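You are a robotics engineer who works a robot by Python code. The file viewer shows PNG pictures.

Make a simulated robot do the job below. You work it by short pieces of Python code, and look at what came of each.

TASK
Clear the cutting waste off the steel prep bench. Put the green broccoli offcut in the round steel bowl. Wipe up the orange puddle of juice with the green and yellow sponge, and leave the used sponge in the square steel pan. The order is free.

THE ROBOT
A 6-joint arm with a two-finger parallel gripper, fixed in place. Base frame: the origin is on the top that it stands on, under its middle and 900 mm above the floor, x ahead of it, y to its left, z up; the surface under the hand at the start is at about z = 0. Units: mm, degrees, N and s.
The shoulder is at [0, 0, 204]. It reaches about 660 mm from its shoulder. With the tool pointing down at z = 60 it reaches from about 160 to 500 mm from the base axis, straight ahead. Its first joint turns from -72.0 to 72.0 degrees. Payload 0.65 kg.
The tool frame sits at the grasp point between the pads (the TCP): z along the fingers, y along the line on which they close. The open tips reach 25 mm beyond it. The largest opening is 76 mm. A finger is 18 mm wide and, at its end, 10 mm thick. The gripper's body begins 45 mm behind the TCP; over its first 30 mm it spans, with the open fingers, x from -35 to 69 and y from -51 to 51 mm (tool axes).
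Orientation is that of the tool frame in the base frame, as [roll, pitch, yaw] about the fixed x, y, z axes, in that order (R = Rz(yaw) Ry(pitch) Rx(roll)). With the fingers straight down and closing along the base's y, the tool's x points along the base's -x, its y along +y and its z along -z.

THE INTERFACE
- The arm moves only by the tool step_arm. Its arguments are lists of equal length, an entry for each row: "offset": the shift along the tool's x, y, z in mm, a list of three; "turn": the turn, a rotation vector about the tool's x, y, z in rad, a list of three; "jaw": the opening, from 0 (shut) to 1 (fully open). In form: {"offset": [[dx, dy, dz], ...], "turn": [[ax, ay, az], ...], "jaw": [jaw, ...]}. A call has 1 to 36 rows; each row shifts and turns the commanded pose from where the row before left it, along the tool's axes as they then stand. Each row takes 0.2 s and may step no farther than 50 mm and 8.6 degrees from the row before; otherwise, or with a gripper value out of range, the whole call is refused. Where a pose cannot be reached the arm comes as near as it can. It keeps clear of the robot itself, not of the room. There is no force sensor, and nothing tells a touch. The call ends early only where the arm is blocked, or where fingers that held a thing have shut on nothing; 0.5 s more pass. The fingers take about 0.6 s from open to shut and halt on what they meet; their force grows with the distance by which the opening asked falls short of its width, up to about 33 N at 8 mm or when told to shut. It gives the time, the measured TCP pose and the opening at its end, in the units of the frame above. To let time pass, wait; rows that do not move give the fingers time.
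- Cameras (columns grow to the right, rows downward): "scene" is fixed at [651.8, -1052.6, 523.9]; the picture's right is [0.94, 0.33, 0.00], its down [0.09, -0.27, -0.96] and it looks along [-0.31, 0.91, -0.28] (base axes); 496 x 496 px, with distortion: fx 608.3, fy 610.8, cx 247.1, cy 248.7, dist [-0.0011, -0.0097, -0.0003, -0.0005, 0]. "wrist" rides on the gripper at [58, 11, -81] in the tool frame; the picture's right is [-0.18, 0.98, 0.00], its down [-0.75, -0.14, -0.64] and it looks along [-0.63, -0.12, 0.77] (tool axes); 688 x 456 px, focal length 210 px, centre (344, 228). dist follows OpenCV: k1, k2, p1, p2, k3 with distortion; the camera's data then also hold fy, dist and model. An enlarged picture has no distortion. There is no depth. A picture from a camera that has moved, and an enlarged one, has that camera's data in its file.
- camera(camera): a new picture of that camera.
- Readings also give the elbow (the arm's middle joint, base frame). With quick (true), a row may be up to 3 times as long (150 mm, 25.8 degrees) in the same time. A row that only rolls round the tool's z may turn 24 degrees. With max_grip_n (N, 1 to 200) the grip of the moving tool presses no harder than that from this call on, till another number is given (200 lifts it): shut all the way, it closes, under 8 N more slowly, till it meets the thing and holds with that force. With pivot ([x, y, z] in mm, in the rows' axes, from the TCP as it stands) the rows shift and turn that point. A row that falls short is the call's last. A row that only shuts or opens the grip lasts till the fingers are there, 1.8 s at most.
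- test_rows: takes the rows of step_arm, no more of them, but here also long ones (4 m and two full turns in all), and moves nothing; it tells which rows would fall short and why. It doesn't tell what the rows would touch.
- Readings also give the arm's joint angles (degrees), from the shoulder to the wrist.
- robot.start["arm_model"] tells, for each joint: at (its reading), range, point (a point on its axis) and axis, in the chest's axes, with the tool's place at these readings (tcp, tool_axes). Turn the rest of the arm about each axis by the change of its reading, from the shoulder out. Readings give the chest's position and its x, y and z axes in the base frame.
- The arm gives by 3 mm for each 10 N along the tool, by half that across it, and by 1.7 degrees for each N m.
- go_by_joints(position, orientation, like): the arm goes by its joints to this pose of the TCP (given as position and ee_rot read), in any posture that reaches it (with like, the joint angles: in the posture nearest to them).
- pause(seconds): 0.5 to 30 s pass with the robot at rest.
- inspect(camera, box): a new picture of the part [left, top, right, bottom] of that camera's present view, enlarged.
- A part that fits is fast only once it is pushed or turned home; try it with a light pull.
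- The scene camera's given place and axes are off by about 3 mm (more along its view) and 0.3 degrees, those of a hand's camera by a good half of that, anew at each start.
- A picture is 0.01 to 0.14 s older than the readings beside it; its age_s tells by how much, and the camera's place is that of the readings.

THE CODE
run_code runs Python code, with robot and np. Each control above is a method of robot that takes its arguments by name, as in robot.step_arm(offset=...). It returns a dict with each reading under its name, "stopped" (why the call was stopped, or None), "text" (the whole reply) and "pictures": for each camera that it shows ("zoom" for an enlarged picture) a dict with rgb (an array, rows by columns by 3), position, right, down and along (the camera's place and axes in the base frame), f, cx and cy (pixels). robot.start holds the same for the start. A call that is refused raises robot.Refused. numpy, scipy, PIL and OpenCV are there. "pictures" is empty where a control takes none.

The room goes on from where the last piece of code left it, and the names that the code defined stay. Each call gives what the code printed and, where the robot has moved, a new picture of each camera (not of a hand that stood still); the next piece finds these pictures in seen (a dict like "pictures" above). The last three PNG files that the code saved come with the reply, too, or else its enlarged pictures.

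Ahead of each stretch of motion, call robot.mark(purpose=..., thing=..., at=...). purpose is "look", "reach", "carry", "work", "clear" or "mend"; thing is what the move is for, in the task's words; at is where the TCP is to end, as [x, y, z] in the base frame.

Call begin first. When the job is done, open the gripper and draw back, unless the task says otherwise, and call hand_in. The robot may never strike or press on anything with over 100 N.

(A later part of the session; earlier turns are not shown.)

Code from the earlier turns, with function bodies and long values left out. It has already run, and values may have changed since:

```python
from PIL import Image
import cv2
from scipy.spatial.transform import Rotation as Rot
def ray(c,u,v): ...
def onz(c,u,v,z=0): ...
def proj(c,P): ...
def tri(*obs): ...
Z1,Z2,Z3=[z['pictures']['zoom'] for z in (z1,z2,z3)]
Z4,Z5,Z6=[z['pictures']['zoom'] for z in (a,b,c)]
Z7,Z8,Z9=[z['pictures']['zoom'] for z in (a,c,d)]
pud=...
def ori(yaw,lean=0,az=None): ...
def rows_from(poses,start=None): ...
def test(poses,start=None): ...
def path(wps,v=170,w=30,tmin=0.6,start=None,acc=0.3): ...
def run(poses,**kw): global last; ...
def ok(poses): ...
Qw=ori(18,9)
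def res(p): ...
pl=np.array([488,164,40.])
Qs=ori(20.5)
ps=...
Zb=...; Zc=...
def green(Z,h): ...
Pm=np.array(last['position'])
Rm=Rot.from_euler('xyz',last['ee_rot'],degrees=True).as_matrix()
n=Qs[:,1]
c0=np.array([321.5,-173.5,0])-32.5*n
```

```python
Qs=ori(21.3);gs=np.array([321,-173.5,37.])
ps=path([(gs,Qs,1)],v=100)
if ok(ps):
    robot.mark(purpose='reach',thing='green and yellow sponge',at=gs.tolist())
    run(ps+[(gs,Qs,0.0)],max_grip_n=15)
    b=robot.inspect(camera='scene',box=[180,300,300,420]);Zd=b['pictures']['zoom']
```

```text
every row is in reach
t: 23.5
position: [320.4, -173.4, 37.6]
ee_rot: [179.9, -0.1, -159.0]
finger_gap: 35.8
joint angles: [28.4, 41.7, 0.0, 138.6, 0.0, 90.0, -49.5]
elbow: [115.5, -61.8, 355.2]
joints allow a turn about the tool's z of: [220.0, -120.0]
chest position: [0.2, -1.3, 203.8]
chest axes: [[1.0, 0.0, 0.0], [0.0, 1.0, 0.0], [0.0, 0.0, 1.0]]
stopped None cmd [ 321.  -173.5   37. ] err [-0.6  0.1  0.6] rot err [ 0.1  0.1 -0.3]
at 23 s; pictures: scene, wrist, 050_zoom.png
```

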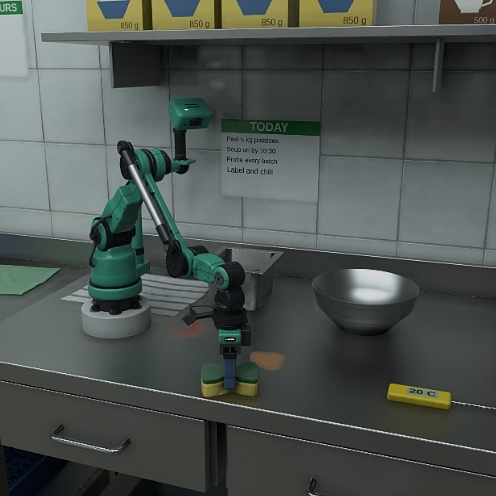

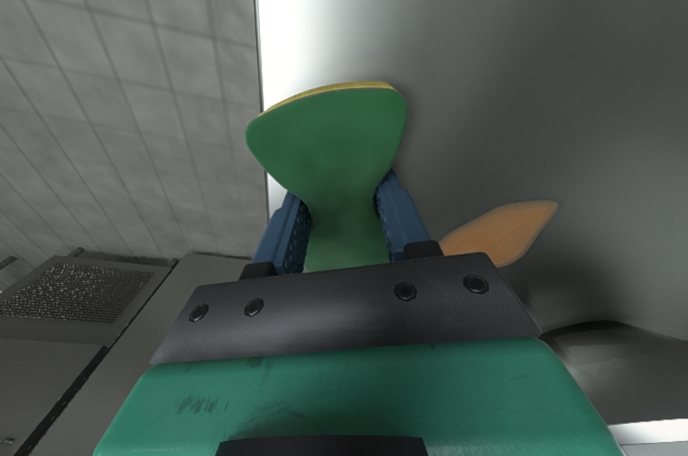

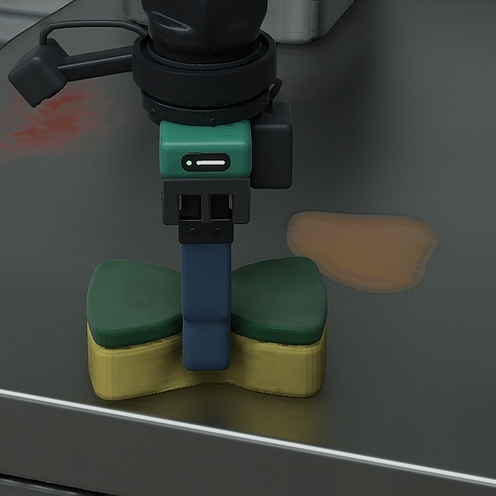

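```python
ea=np.array([np.cos(np.radians(21.3)),np.sin(np.radians(21.3)),0]);en=np.array([-ea[1],ea[0],0])
print('puddle along',(pud@ea).min(),(pud@ea).max(),'normal',(pud@en).min(),(pud@en).max())
def AN(a,n,z): return a*ea+n*en+np.array([0,0,z])
ps=path([(AN(243,-277,52),Qs,0),(AN(275,-271,58),Qs,0),(AN(305,-265,50),Qs,0),(AN(310,-262,33.5),Qs,0)],v=110)
if ok(ps):
    robot.mark(purpose='carry',thing='green and yellow sponge to the orange puddle of juice',at=ps[-1][0].tolist())
    run(ps,max_grip_n=9)
    b=robot.inspect(camera='scene',box=[220,300,340,420]);Ze=b['pictures']['zoom']
```

```text
puddle along 273.9105788059383 343.9818743372205 normal -221.88457612717633 -137.97370885009883
every row is in reach
t: 25.5
position: [383.9, -130.9, 36.2]
ee_rot: [179.9, -0.2, -159.0]
finger_gap: 35.1
joint angles: [18.8, 50.5, 0.0, 130.5, -0.1, 90.1, -39.8]
elbow: [143.9, -48.7, 331.2]
joints allow a turn about the tool's z of: [210.0, -130.0]
chest position: [0.2, -1.3, 203.8]
chest axes: [[1.0, 0.0, 0.0], [0.0, 1.0, 0.0], [0.0, 0.0, 1.0]]
stopped None cmd [ 384.  -131.5   33.5] err [-0.1  0.6  2.7] rot err [ 0.   0.2 -0.3]
at 25 s; pictures: scene, wrist, 054_zoom.png
```

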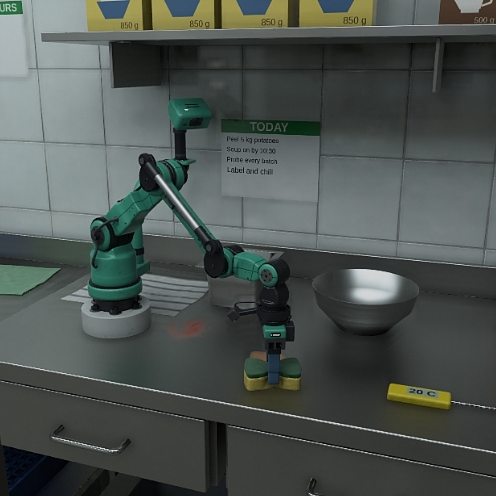

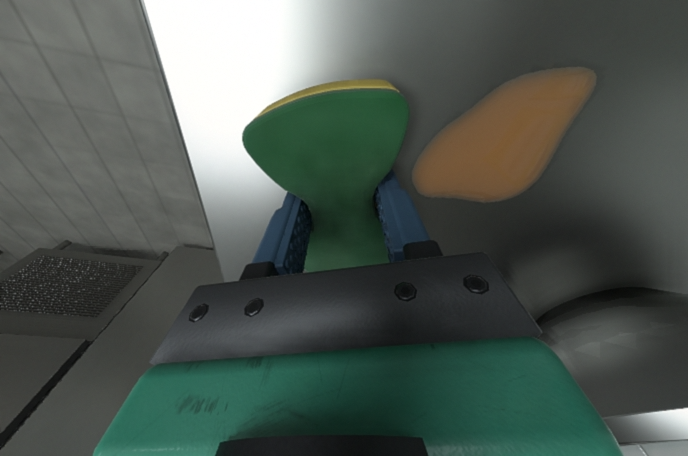

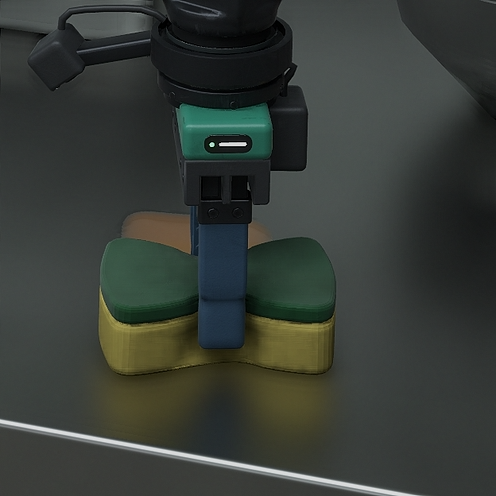

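```python
ps=path([(AN(309,-98,33.5),Qs,0)],v=45)
print(len(ps))
if ok(ps):
    robot.mark(purpose='work',thing='wipe up the orange puddle of juice with the sponge',at=ps[-1][0].tolist())
    run(ps)
    b=robot.inspect(camera='scene',box=[210,295,310,395]);Zf=b['pictures']['zoom']
```

```text
22
every row is in reach
t: 30.1
position: [323.3, 18.6, 33.1]
ee_rot: [-180.0, -0.1, -159.0]
finger_gap: 35.1
joint angles: [-3.5, 35.0, 0.0, 146.9, -0.1, 90.0, -17.4]
elbow: [113.1, 6.5, 367.6]
joints allow a turn about the tool's z of: [190.0, -150.0]
chest position: [0.2, -1.3, 203.8]
chest axes: [[1.0, 0.0, 0.0], [0.0, 1.0, 0.0], [0.0, 0.0, 1.0]]
stopped None cmd [323.5  20.9  33.5] err [-0.2 -2.3 -0.4] rot err [-0.   0.1 -0.3]
at 30 s; pictures: scene, wrist, 058_zoom.png
```

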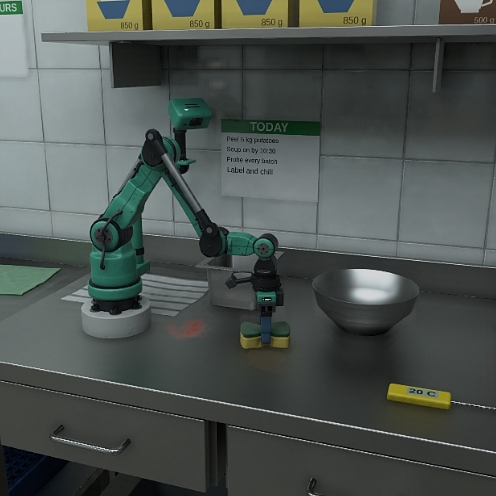

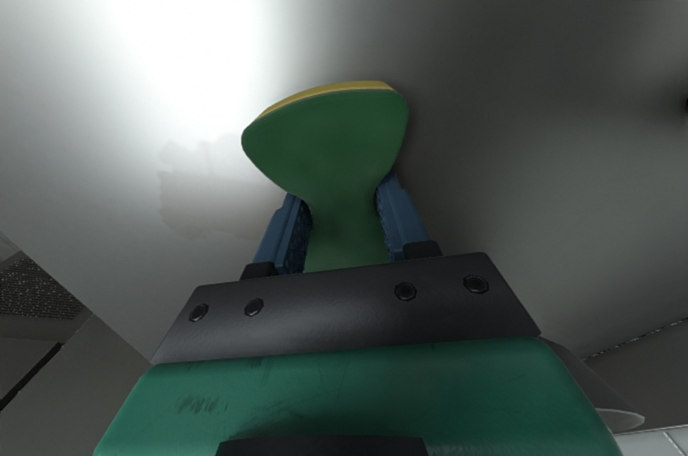

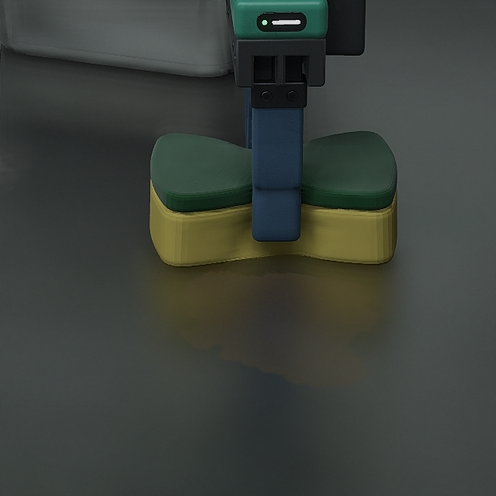

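```python
a=robot.inspect(camera='wrist',box=[120,100,330,270]);Zg=a['pictures']['zoom']
W=seen['wrist']
def top(c,x0=240,x1=460,y0=-170,y1=90,s=2.5,z=0):
    xs=np.arange(x0,x1,1/s);ys=np.arange(y1,y0,-1/s);X,Y=np.meshgrid(xs,ys)
    uv=proj(c,np.c_[X.ravel(),Y.ravel(),np.full(X.size,z)]).reshape(*X.shape,2).astype(np.float32)
    return cv2.remap(c['rgb'],uv[...,0],uv[...,1],cv2.INTER_LINEAR)
for u,v in [(160,150),(170,140),(230,134),(160,215),(185,238),(250,238)]:
    P=onz(W,u,v);print(P,round(P@ea),round(P@en))
t1=top(W);t2=np.clip((top(Zf,z=-4).astype(float)-35)*4,0,255).astype(np.uint8)
Image.fromarray(np.hstack([t1,t2])).save('top1.png');Image.fromarray(Zg['rgb']).save('zg.png')
```

```text
[323.1 -81.4   0. ] 271 -193
[316.5 -74.3   0. ] 268 -184
[307.7 -42.8   0. ] 271 -152
[370.5 -97.9   0. ] 310 -226
[390.1 -87.6   0. ] 332 -223
[381.4 -40.3   0. ] 341 -176
at 30 s; pictures: top1.png, zg.png
```

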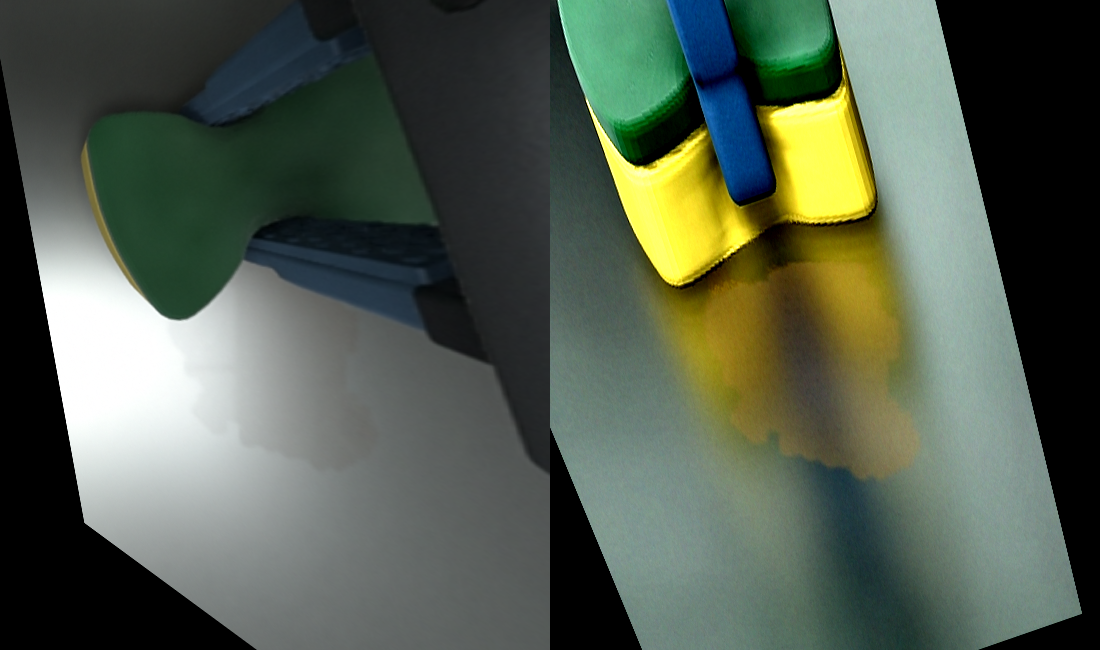

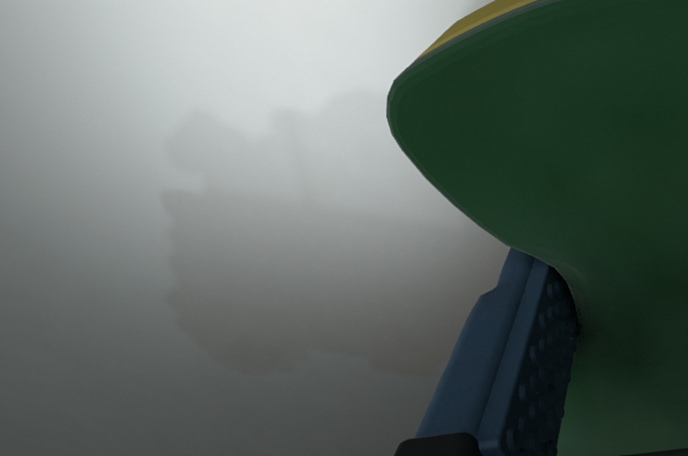

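```python
ps=path([(AN(306,-125,32.5),Qs,0),(AN(305,-262,32.5),Qs,0)],v=45)
if ok(ps):
    robot.mark(purpose='work',thing='wipe up the orange puddle of juice with the sponge',at=ps[-1][0].tolist())
    run(ps)
    a=robot.inspect(camera='wrist',box=[390,40,630,230]);Zh=a['pictures']['zoom']
    b=robot.inspect(camera='scene',box=[215,305,315,405]);Zi=b['pictures']['zoom']
```

```text
every row is in reach
t: 34.8
position: [377.7, -133.4, 33.1]
ee_rot: [179.9, -0.1, -159.0]
finger_gap: 35.1
joint angles: [19.3, 50.0, 0.0, 131.7, 0.1, 90.2, -40.4]
elbow: [143.1, -52.4, 332.8]
joints allow a turn about the tool's z of: [210.0, -130.0]
chest position: [0.2, -1.3, 203.8]
chest axes: [[1.0, 0.0, 0.0], [0.0, 1.0, 0.0], [0.0, 0.0, 1.0]]
stopped None cmd [ 379.3 -133.3   32.5] err [-1.6 -0.1  0.6] rot err [ 0.1  0.1 -0.3]
at 35 s; pictures: scene, wrist, 063_zoom.png, 064_zoom.png
```

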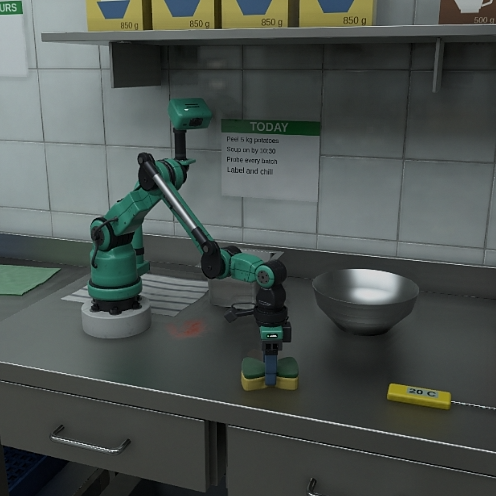

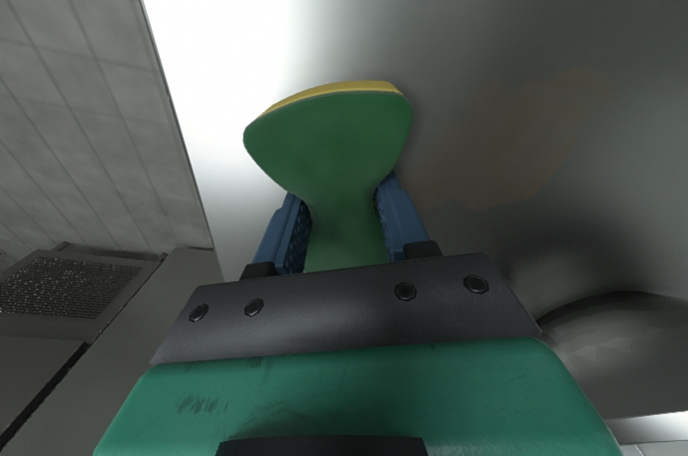

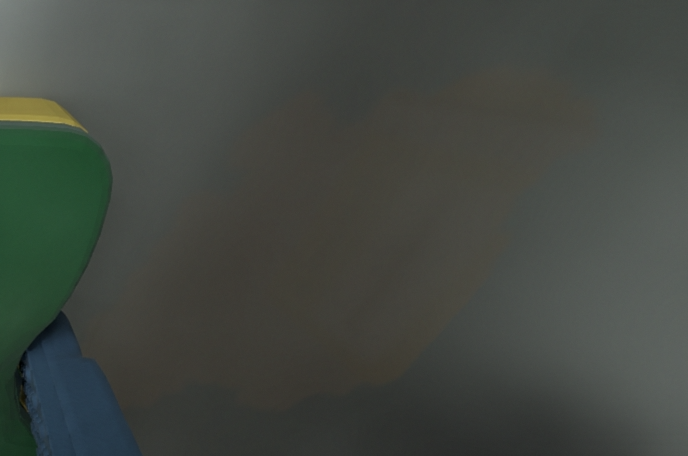

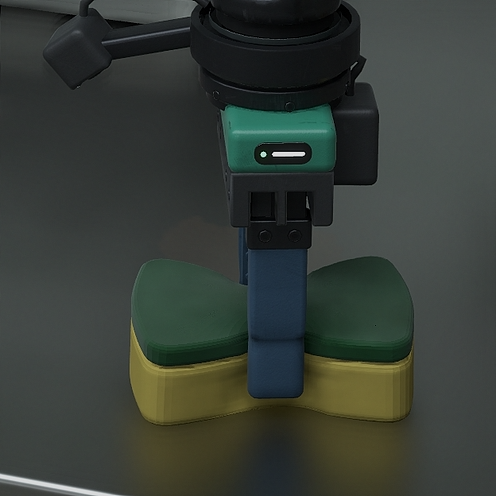

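```python
def chroma(c,z=0,g=900):
    t=cv2.GaussianBlur(top(c,z=z).astype(np.float32),(0,0),2)
    return (t[...,0]-t[...,2])/(t.sum(-1)/3+1)
def show(ch,lo=-0.08,hi=0.25): return cv2.applyColorMap(np.clip((ch-lo)/(hi-lo)*255,0,255).astype(np.uint8),cv2.COLORMAP_VIRIDIS)[...,::-1]
def at(ch,x,y,r=8): i=int((90-y)*2.5);j=int((x-240)*2.5);return round(float(ch[i-r:i+r,j-r:j+r].mean()),3)
W1=W;W2=seen['wrist']
c1,c2=chroma(W1),chroma(W2)
for p in [(355,-60),(365,-85),(335,-60),(325,-40),(370,-40),(410,-60),(290,-80)]: print(p,at(c1,*p),at(c2,*p))
s1,s2=chroma(Zf,-4),chroma(Zi,-4)
for p in [(312,-35),(320,-45),(372,-30),(280,-45)]: print('scene',p,at(s1,*p),at(s2,*p))
Image.fromarray(np.hstack([show(c1),show(c2)])).save('ch.png')
b=robot.inspect(camera='scene',box=[235,340,305,410]);Zj=b['pictures']['zoom'];Image.fromarray(Zj['rgb']).save('zj.png')
def hgt(Z,u,v,n):
    p,d=ray(Z,u,v);return round((p+d*(n-p@en)/(d@en))[2],1)
print('tip z at grasp',hgt(Zd,208,370,-278.3-28),'first press',hgt(Ze,222,348,-262-27.5),'end1',hgt(Zf,277,241,-100-27.5),'end2',hgt(Zi,277,398,-261-27.5))
```

```text
(355, -60) -0.008 0.166
(365, -85) -0.007 0.124
(335, -60) -0.022 0.147
(325, -40) -0.027 0.125
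(370, -40) 0.022 0.142
(410, -60) -0.018 0.013
(290, -80) -0.016 0.0
scene (312, -35) 0.528 0.054
scene (320, -45) 0.483 0.045
scene (372, -30) 0.506 -0.024
scene (280, -45) 0.025 -0.045
tip z at grasp 7.4 first press 6.4 end1 5.5 end2 4.0
at 35 s; pictures: ch.png, zj.png
```

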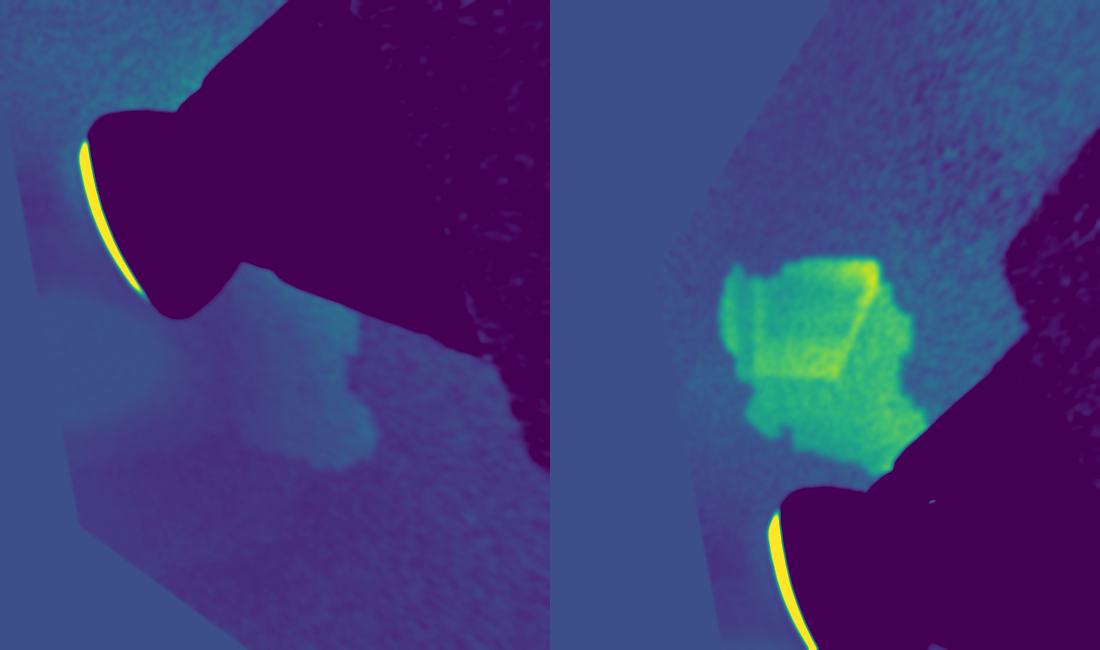

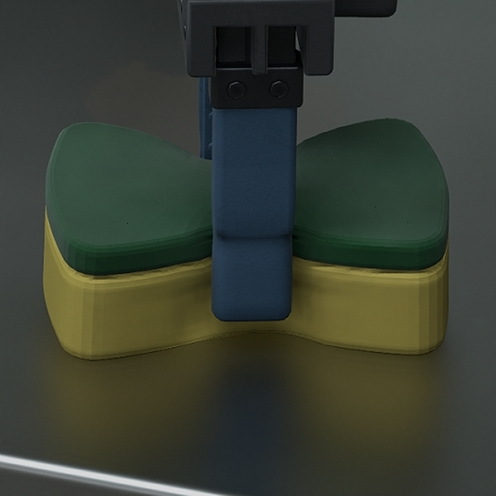

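```python
ps=path([(AN(306,-240,31.5),Qs,0),(AN(308,-98,31.5),Qs,0)],v=45)
if ok(ps):
    robot.mark(purpose='work',thing='wipe up the orange puddle of juice with the sponge',at=ps[-1][0].tolist())
    run(ps)
    W3=robot.camera(camera='wrist')['pictures']['wrist']
    Zk=robot.inspect(camera='wrist',box=[120,100,330,270])['pictures']['zoom']
    Zl=robot.inspect(camera='scene',box=[210,295,310,395])['pictures']['zoom']
    enh=lambda Z:np.clip((top(Z,z=-4).astype(float)-35)*4,0,255).astype(np.uint8)
    Image.fromarray(np.hstack([enh(Zf),enh(Zl)])).save('cmp_s.png');Image.fromarray(np.hstack([Zg['rgb'],Zk['rgb']])).save('cmp_w.png')
    c3=chroma(W3)
    for p in [(355,-60),(365,-85),(335,-60),(325,-40),(370,-40),(410,-60),(290,-80)]: print(p,at(c1,*p),at(c3,*p))
```

```text
every row is in reach
t: 39.4
position: [323.3, 19.5, 32.9]
ee_rot: [-179.8, 0.0, -159.1]
finger_gap: 35.2
joint angles: [-3.4, 35.4, 0.0, 147.4, -0.3, 90.0, -17.5]
elbow: [113.9, 6.8, 366.4]
joints allow a turn about the tool's z of: [190.0, -150.0]
chest position: [0.2, -1.3, 203.8]
chest axes: [[1.0, 0.0, 0.0001], [0.0, 1.0, 0.0], [-0.0001, 0.0, 1.0]]
stopped None cmd [322.6  20.6  31.5] err [ 0.7 -1.1  1.4] rot err [-0.2 -0.1 -0.4]
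(355, -60) -0.008 -0.025
(365, -85) -0.007 -0.028
(335, -60) -0.022 -0.031
(325, -40) -0.027 -0.033
(370, -40) 0.022 -0.015
(410, -60) -0.018 -0.02
(290, -80) -0.016 -0.017
at 39 s; pictures: scene, wrist, cmp_s.png, cmp_w.png
```

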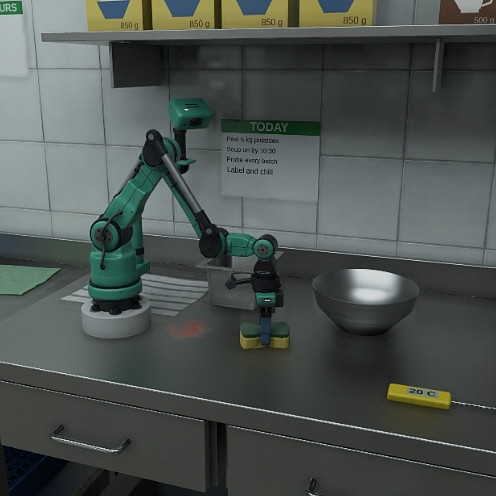

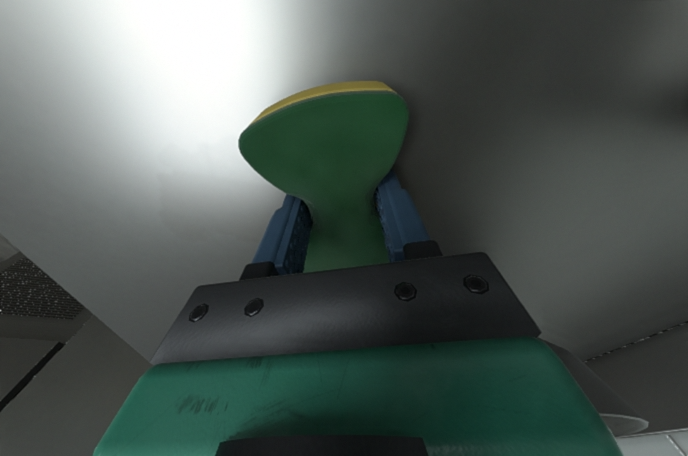

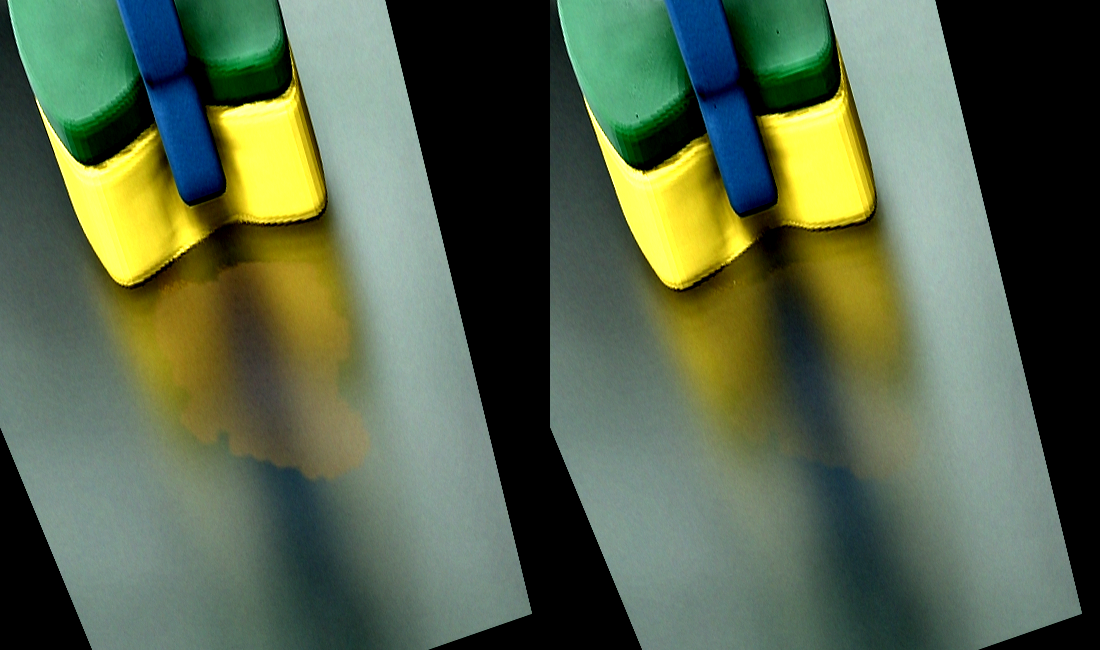

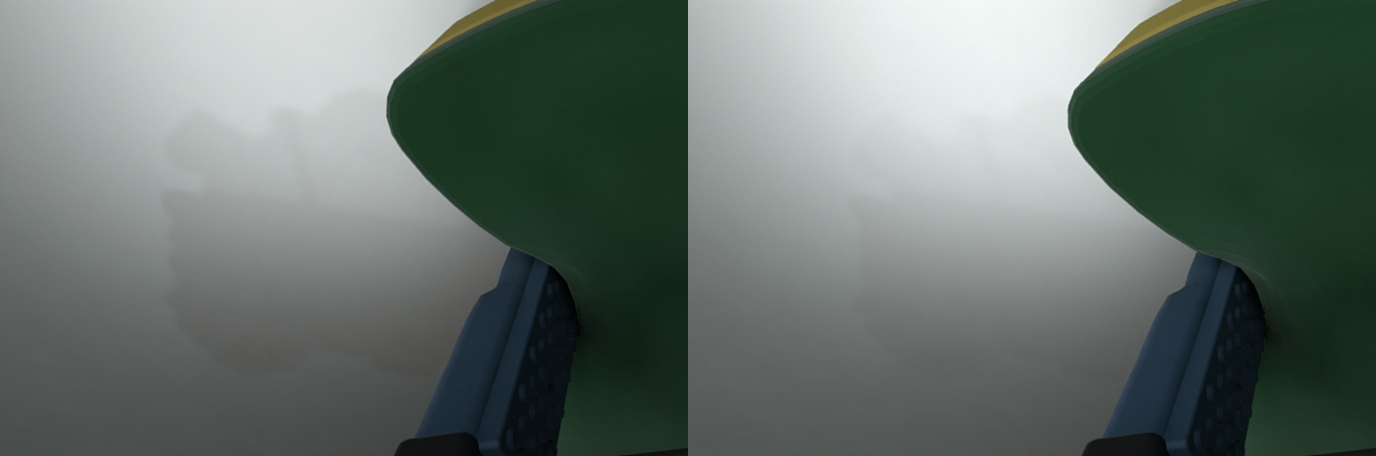

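```python
ps=path([(AN(306,-258,31.5),Qs,0)],v=48)
robot.mark(purpose='work',thing='wipe up the orange puddle of juice with the sponge',at=ps[-1][0].tolist())
r=run(ps)
W4=robot.camera(camera='wrist')['pictures']['wrist']
if r['stopped'] is None:
    ps=path([(AN(307,-98,31.5),Qs,0)],v=48)
    robot.mark(purpose='work',thing='wipe up the orange puddle of juice with the sponge',at=ps[-1][0].tolist())
    run(ps)
W5=robot.camera(camera='wrist')['pictures']['wrist']
Zm=robot.inspect(camera='wrist',box=[120,100,330,270])['pictures']['zoom']
Zn=robot.inspect(camera='scene',box=[210,295,310,395])['pictures']['zoom']
Image.fromarray(np.hstack([enh(Zl),enh(Zn)])).save('cmp_s.png');Image.fromarray(np.hstack([Zk['rgb'],Zm['rgb']])).save('cmp_w.png')
c4,c5=chroma(W4),chroma(W5)
Image.fromarray(np.hstack([show(c2),show(c4)])).save('ch.png')
for p in [(355,-60),(365,-85),(335,-60),(325,-40),(370,-40),(410,-60),(290,-80)]: print(p,at(c1,*p),at(c3,*p),at(c5,*p),'|',at(c2,*p),at(c4,*p))
```

```text
t: 44.1
position: [378.1, -129.3, 33.1]
ee_rot: [179.8, 0.0, -158.9]
finger_gap: 35.1
joint angles: [18.9, 49.7, 0.0, 132.2, 0.2, 90.2, -40.0]
elbow: [142.4, -48.3, 333.3]
joints allow a turn about the tool's z of: [210.0, -130.0]
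chest position: [0.2, -1.3, 203.8]
chest axes: [[1.0, 0.0, 0.0001], [0.0, 1.0, 0.0], [-0.0001, 0.0, 1.0]]
stopped None cmd [ 378.8 -129.2   31.5] err [-0.7 -0.1  1.6] rot err [ 0.2  0.1 -0.2]
t: 48.6
position: [322.8, 18.7, 33.2]
ee_rot: [-179.8, 0.0, -159.0]
finger_gap: 35.2
joint angles: [-3.4, 35.3, 0.0, 147.5, -0.2, 90.0, -17.5]
elbow: [114.0, 6.8, 367.0]
joints allow a turn about the tool's z of: [190.0, -150.0]
chest position: [0.2, -1.3, 203.8]
chest axes: [[1.0, 0.0, 0.0001], [0.0, 1.0, 0.0], [-0.0001, 0.0, 1.0]]
stopped None cmd [321.6  20.2  31.5] err [ 1.2 -1.5  1.7] rot err [-0.2 -0.1 -0.3]
(355, -60) -0.008 -0.025 -0.03 | 0.166 0.061
(365, -85) -0.007 -0.028 -0.034 | 0.124 0.055
(335, -60) -0.022 -0.031 -0.034 | 0.147 0.058
(325, -40) -0.027 -0.033 -0.036 | 0.125 0.038
(370, -40) 0.022 -0.015 -0.025 | 0.142 0.058
(410, -60) -0.018 -0.02 -0.02 | 0.013 -0.202
(290, -80) -0.016 -0.017 -0.018 | 0.0 0.0
at 49 s; pictures: scene, wrist, cmp_s.png, cmp_w.png, ch.png
```

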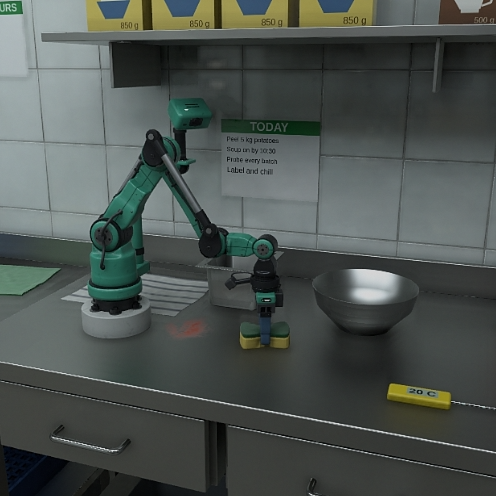

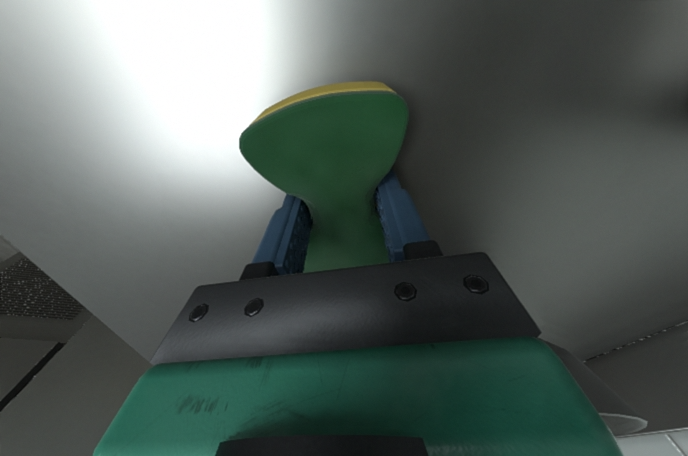

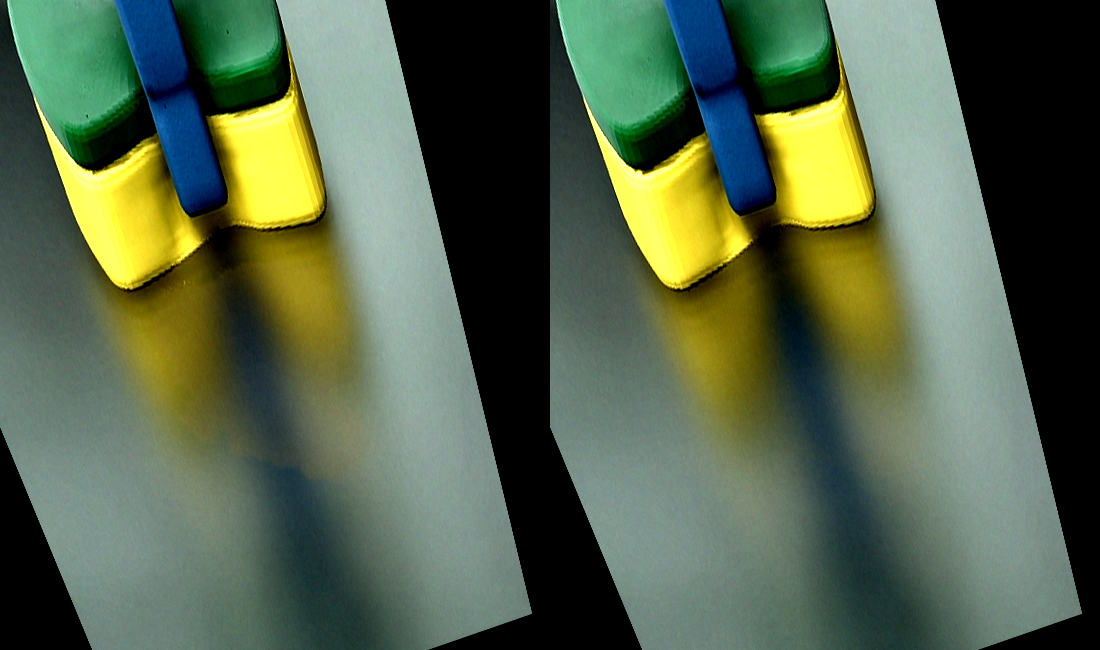

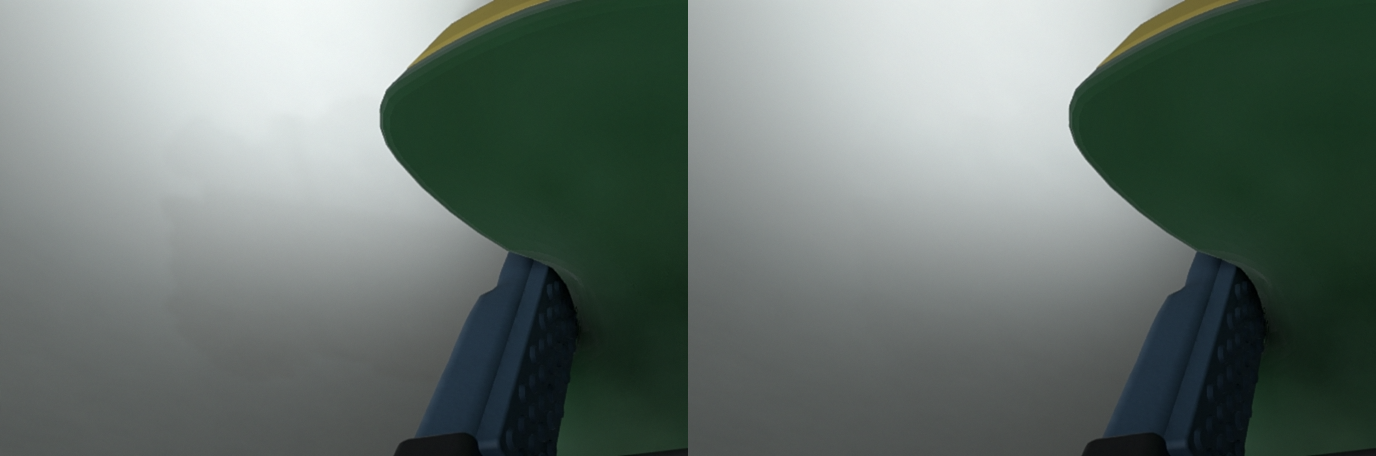

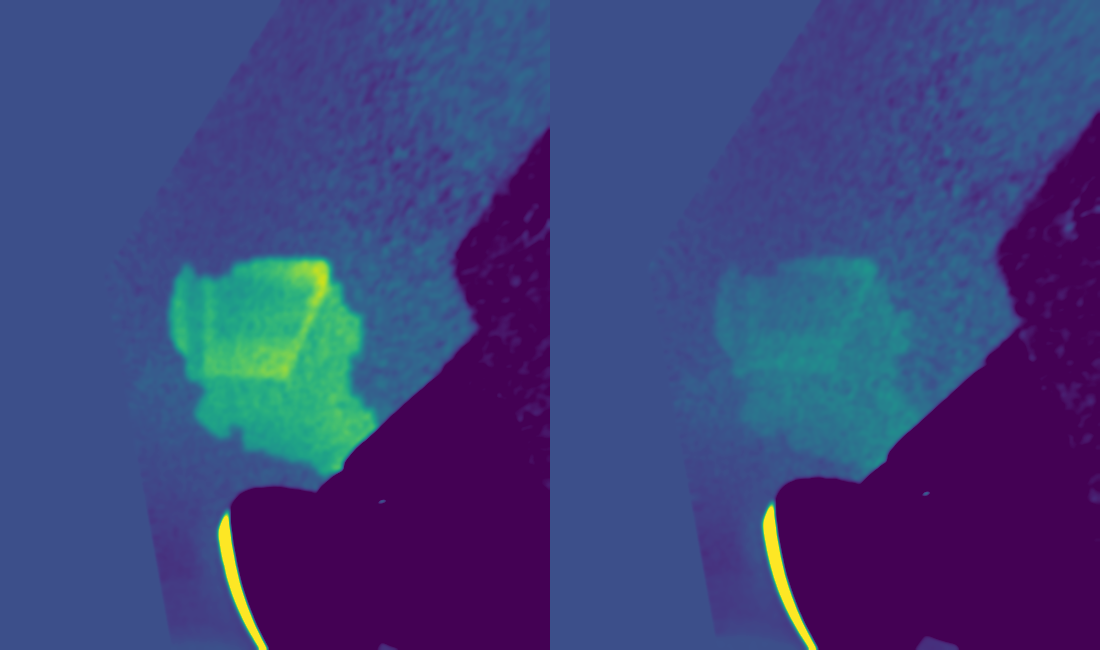

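```python
Qp=ori(0)
ps=path([([316,30,100],ori(19),0),([280,95,172],ori(11),0),([222,190,182],ori(2),0),([199,230,160],Qp,0)],v=150)
print(len(ps))
if ok(ps+[([199,230,38],Qp,0)]):
    robot.mark(purpose='carry',thing='used sponge to the square steel pan',at=[199,230,39])
    run(ps)
    Zo=robot.inspect(camera='scene',box=[170,190,300,320])['pictures']['zoom']
    Zp=robot.inspect(camera='scene',box=[200,300,320,420])['pictures']['zoom']
```

```text
15
every row is in reach
t: 51.9
position: [198.1, 229.4, 158.1]
ee_rot: [180.0, 0.2, -179.9]
finger_gap: 35.0
joint angles: [-49.3, 5.6, 0.0, 113.0, -0.1, 89.9, 49.2]
elbow: [12.0, 12.1, 401.5]
joints allow a turn about the tool's z of: [120.0, -220.0]
chest position: [0.2, -1.3, 203.8]
chest axes: [[1.0, 0.0, 0.0], [0.0, 1.0, 0.0], [0.0, 0.0, 1.0]]
stopped None cmd [199. 230. 160.] err [-0.9 -0.6 -1.9] rot err [ 0.  -0.2  0.1]
at 52 s; pictures: scene, wrist, 082_zoom.png, 083_zoom.png
```

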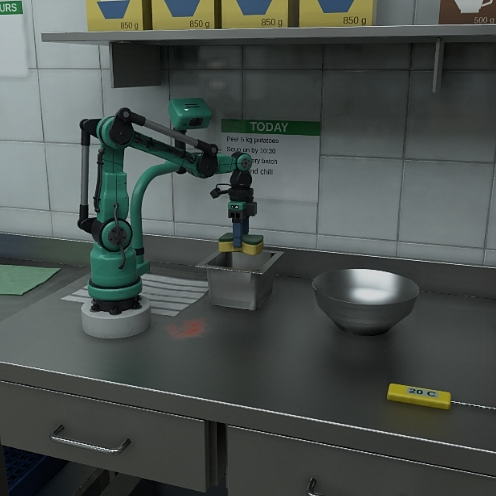

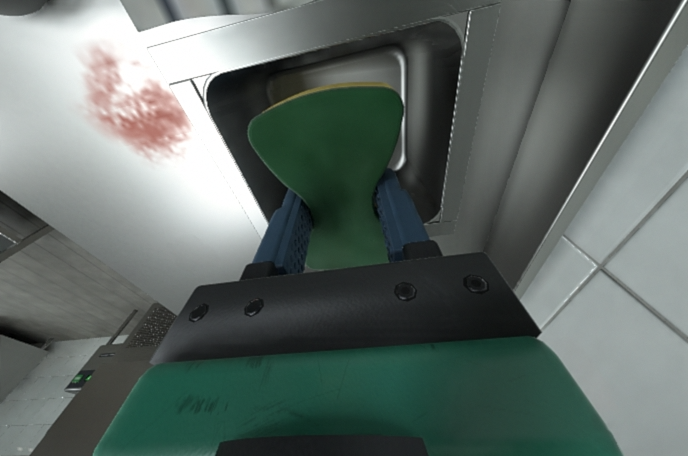

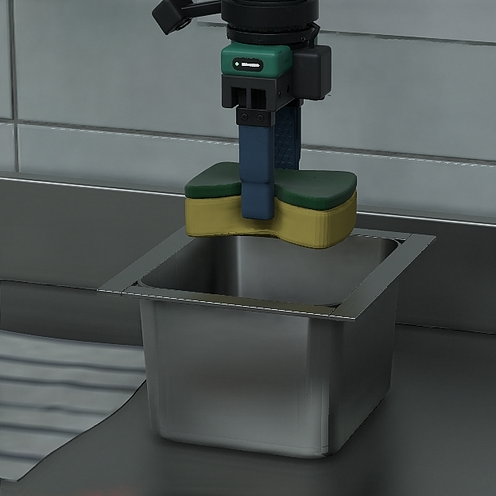

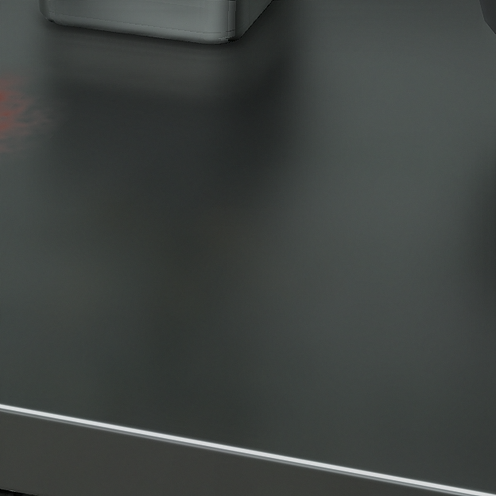

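```python
W=seen['wrist']
print('outer',[onz(W,u,v,100) for u,v in [(147,48),(453,234)]])
print('inner',[onz(W,u,v,100) for u,v in [(191,80),(470,11),(440,223)]])
print(tri((W,453,234),(Z6,438,206)))
print('floor',[onz(W,u,v,6) for u,v in [(268,80),(403,48),(406,168)]])
for n,(u,v,y) in dict(cam=(167,35,230),spL=(186,235,200),spR=(330,248,200),tip=(258,219,202),rim=(230,305,142),boxR=(322,99,215)).items():
    p,d=ray(Zo,u,v);print(n,p+d*(y-p[1])/d[1])
cp=chroma(Zp,-4)
Image.fromarray(np.hstack([enh(Zp),show(cp,-0.12,0.1),show(chroma(Z1,-4),-0.12,0.8)])).save('final_patch.png')
print([at(cp,*p) for p in [(355,-60),(365,-85),(335,-60),(325,-40),(370,-40),(410,-60),(290,-80),(350,-130)]],at(chroma(Z1,-4),355,-60))
```

```text
outer [array([121.5, 142.9, 100. ]), array([282.5, 313.6, 100. ])]
inner [array([137.5, 156.2, 100. ]), array([138. , 301.2, 100. ]), array([267.2, 300.8, 100. ])]
(array([278.8, 312.1, 104.2]), [0.6, 0.6])
floor [array([148.3, 168.8,   6. ]), array([148.6, 290.4,   6. ]), array([258.2, 293.1,   6. ])]
cam [125.2 230.  232.1]
spL [147.9 200.  116. ]
spR [239.9 200.  117. ]
tip [193.7 202.  130. ]
rim [198.1 142.   95.1]
boxR [229.6 215.  203.8]
[-0.041, -0.031, 0.002, 0.004, -0.039, -0.052, -0.022, -0.038] 0.52
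at 52 s; pictures: final_patch.png
```

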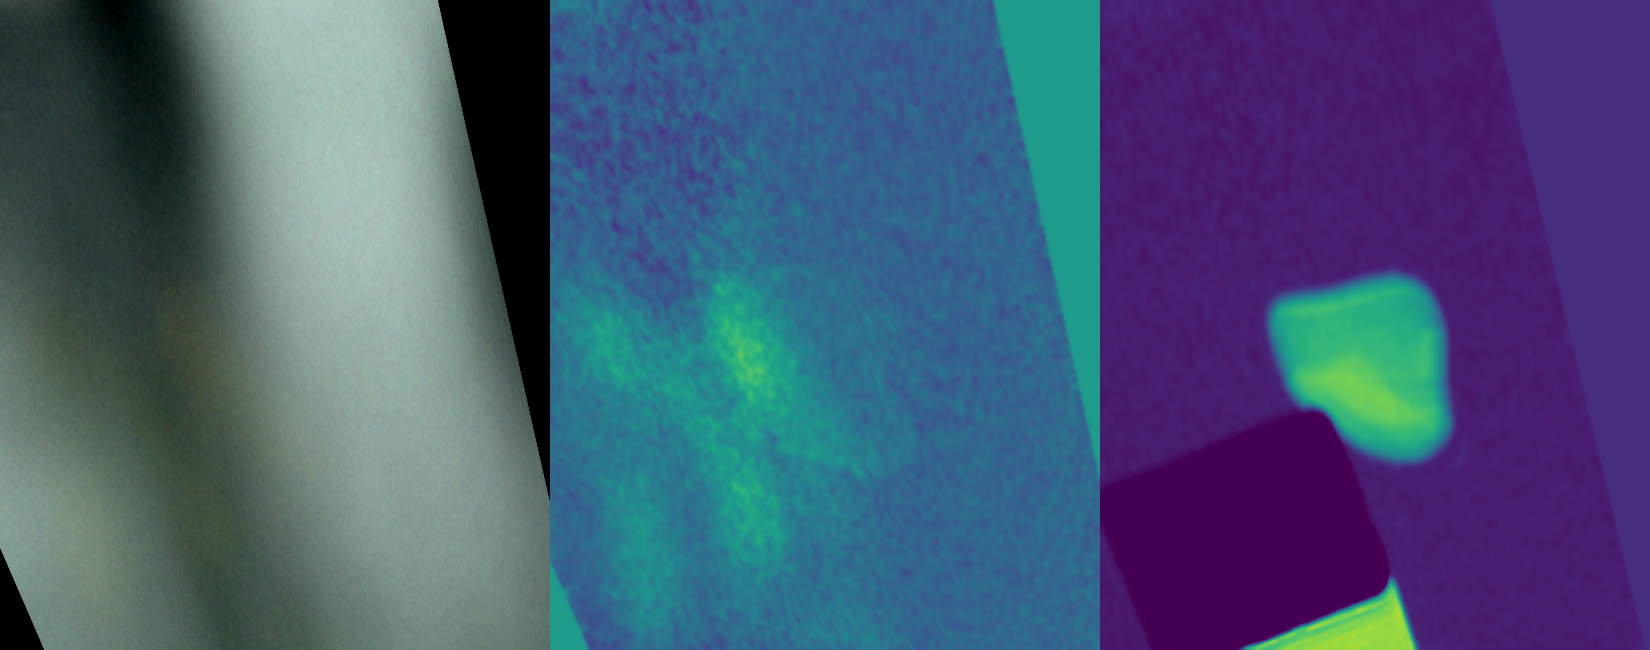

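```python
pp=np.array([201,229.5,41.])
ps=path([([201,229.5,125],Qp,0),(pp,Qp,0)],v=110)
if ok(ps):
    robot.mark(purpose='carry',thing='used sponge into the square steel pan',at=pp.tolist())
    r=run(ps)
    if r['stopped'] is None and abs(r['position'][2]-41)<4:
        robot.mark(purpose='clear',thing='used sponge',at=pp.tolist())
        run([(pp,Qp,1.0)])
```

```text
every row is in reach
t: 54.0
position: [201.9, 228.2, 42.5]
ee_rot: [180.0, 0.2, -179.9]
finger_gap: 35.3
joint angles: [-48.6, 29.7, 0.0, 148.2, -0.1, 89.9, 48.5]
elbow: [65.8, 74.6, 380.8]
joints allow a turn about the tool's z of: [120.0, -220.0]
chest position: [0.2, -1.3, 203.8]
chest axes: [[1.0, 0.0, 0.0], [0.0, 1.0, 0.0], [0.0, 0.0, 1.0]]
stopped None cmd [201.  229.5  41. ] err [ 0.9 -1.3  1.5] rot err [ 0.  -0.2  0.1]
t: 55.1
position: [201.0, 229.0, 40.6]
ee_rot: [180.0, 0.2, -179.9]
finger_gap: 76.1
joint angles: [-48.8, 29.9, 0.0, 148.3, -0.1, 89.9, 48.7]
elbow: [67.9, 72.6, 375.7]
joints allow a turn about the tool's z of: [120.0, -220.0]
chest position: [0.2, -1.3, 203.8]
chest axes: [[1.0, 0.0, 0.0], [0.0, 1.0, 0.0], [0.0, 0.0, 1.0]]
stopped None cmd [201.  229.5  41. ] err [ 0.  -0.5 -0.4] rot err [ 0.  -0.2  0.1]
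at 55 s; pictures: scene, wrist
```

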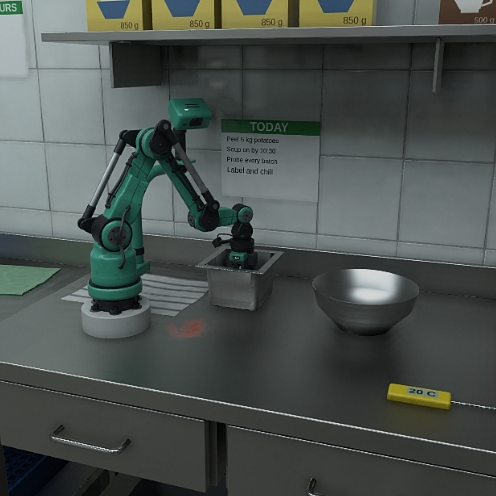

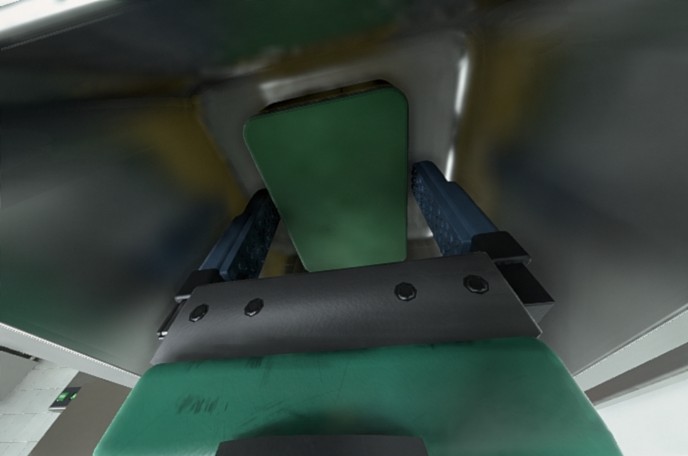

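```python
ps=path([([201,229.5,140],Qp,1),([215,205,260],Qp,1)],v=160)
if ok(ps):
    robot.mark(purpose='clear',thing='used sponge in the square steel pan',at=[215,205,260])
    run(ps)
    Sf=robot.camera(camera='scene')['pictures']['scene']
    Zq=robot.inspect(camera='scene',box=[180,220,430,350])['pictures']['zoom']
    Zr=robot.inspect(camera='scene',box=[200,300,320,420])['pictures']['zoom']
    Image.fromarray(np.hstack([Z2['rgb'],Zq['rgb'],np.clip(np.abs(Z2['rgb'].astype(int)-Zq['rgb'])*4,0,255).astype(np.uint8)])).save('before_after.png')
    cr=chroma(Zr,-4);Image.fromarray(np.hstack([enh(Zr),show(cr,-0.12,0.1)])).save('patch2.png')
    print([at(cr,*p) for p in [(355,-60),(365,-85),(335,-60),(325,-40),(370,-40),(410,-60),(290,-80),(350,-130)]])
```

```text
every row is in reach
t: 57.8
position: [215.0, 204.8, 259.4]
ee_rot: [180.0, 0.2, -179.9]
finger_gap: 76.1
joint angles: [-43.6, -0.5, 0.0, 83.9, -0.1, 89.9, 43.5]
elbow: [-1.7, -1.2, 404.3]
joints allow a turn about the tool's z of: [120.0, -210.0]
chest position: [0.2, -1.3, 203.8]
chest axes: [[1.0, 0.0, 0.0], [0.0, 1.0, 0.0], [0.0, 0.0, 1.0]]
stopped None cmd [215. 205. 260.] err [ 0.  -0.2 -0.6] rot err [ 0.  -0.2  0.1]
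[-0.044, -0.038, -0.038, -0.042, -0.041, -0.054, -0.055, -0.052]
at 58 s; pictures: scene, wrist, before_after.png, patch2.png
```

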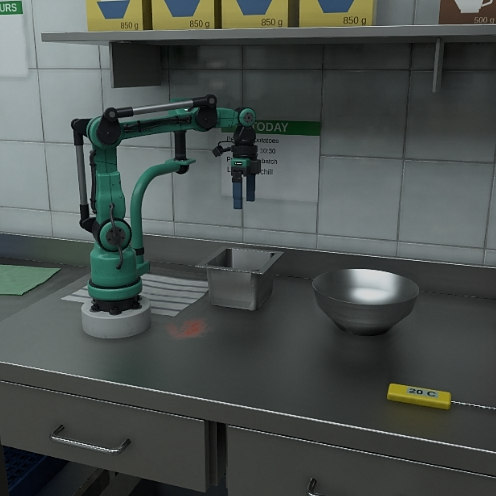

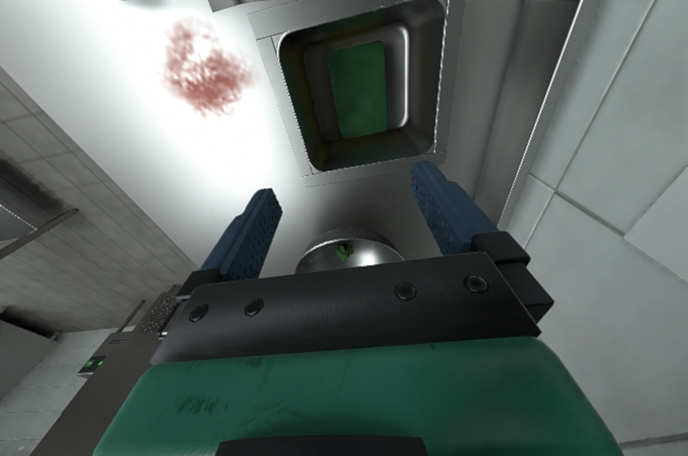

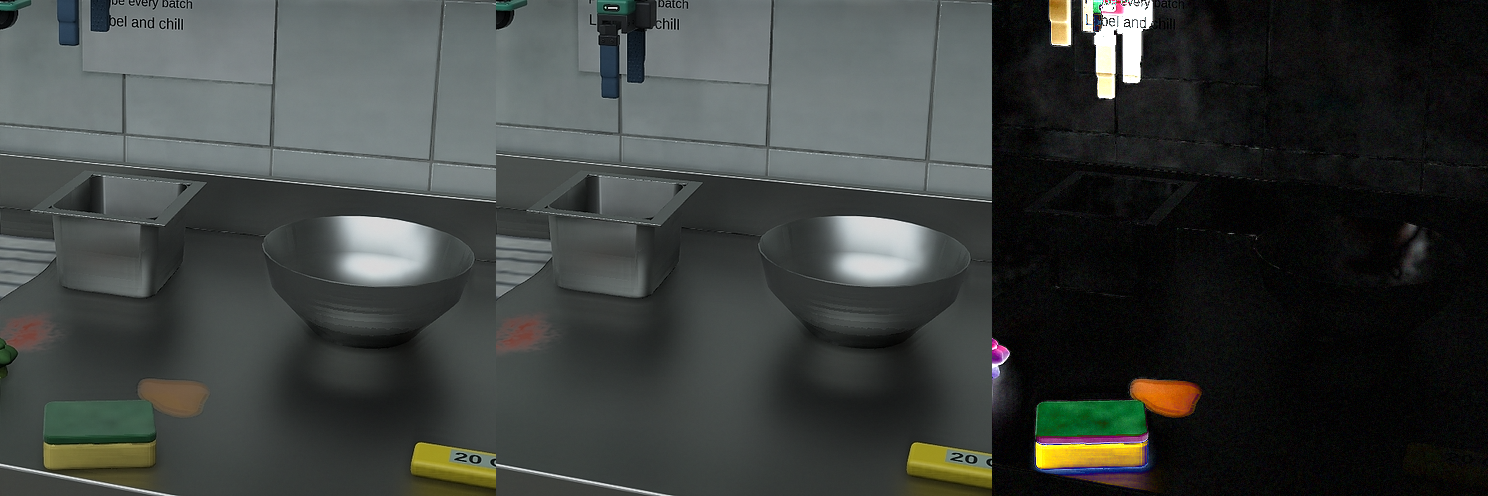

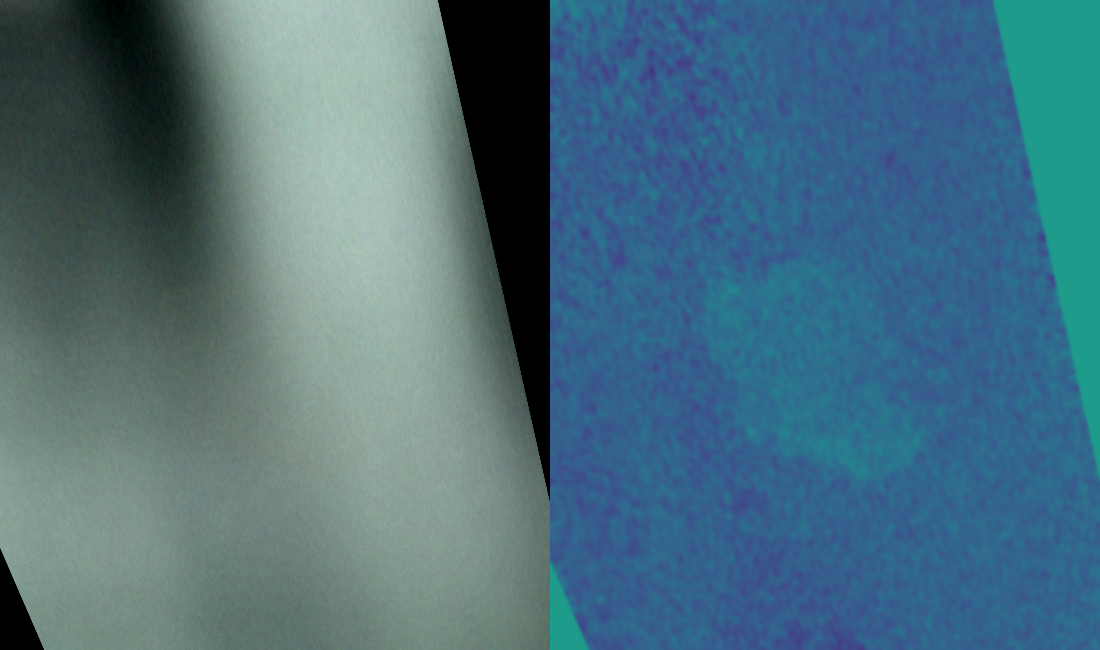

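Request:
hand_in()

```text
Handed in.
```

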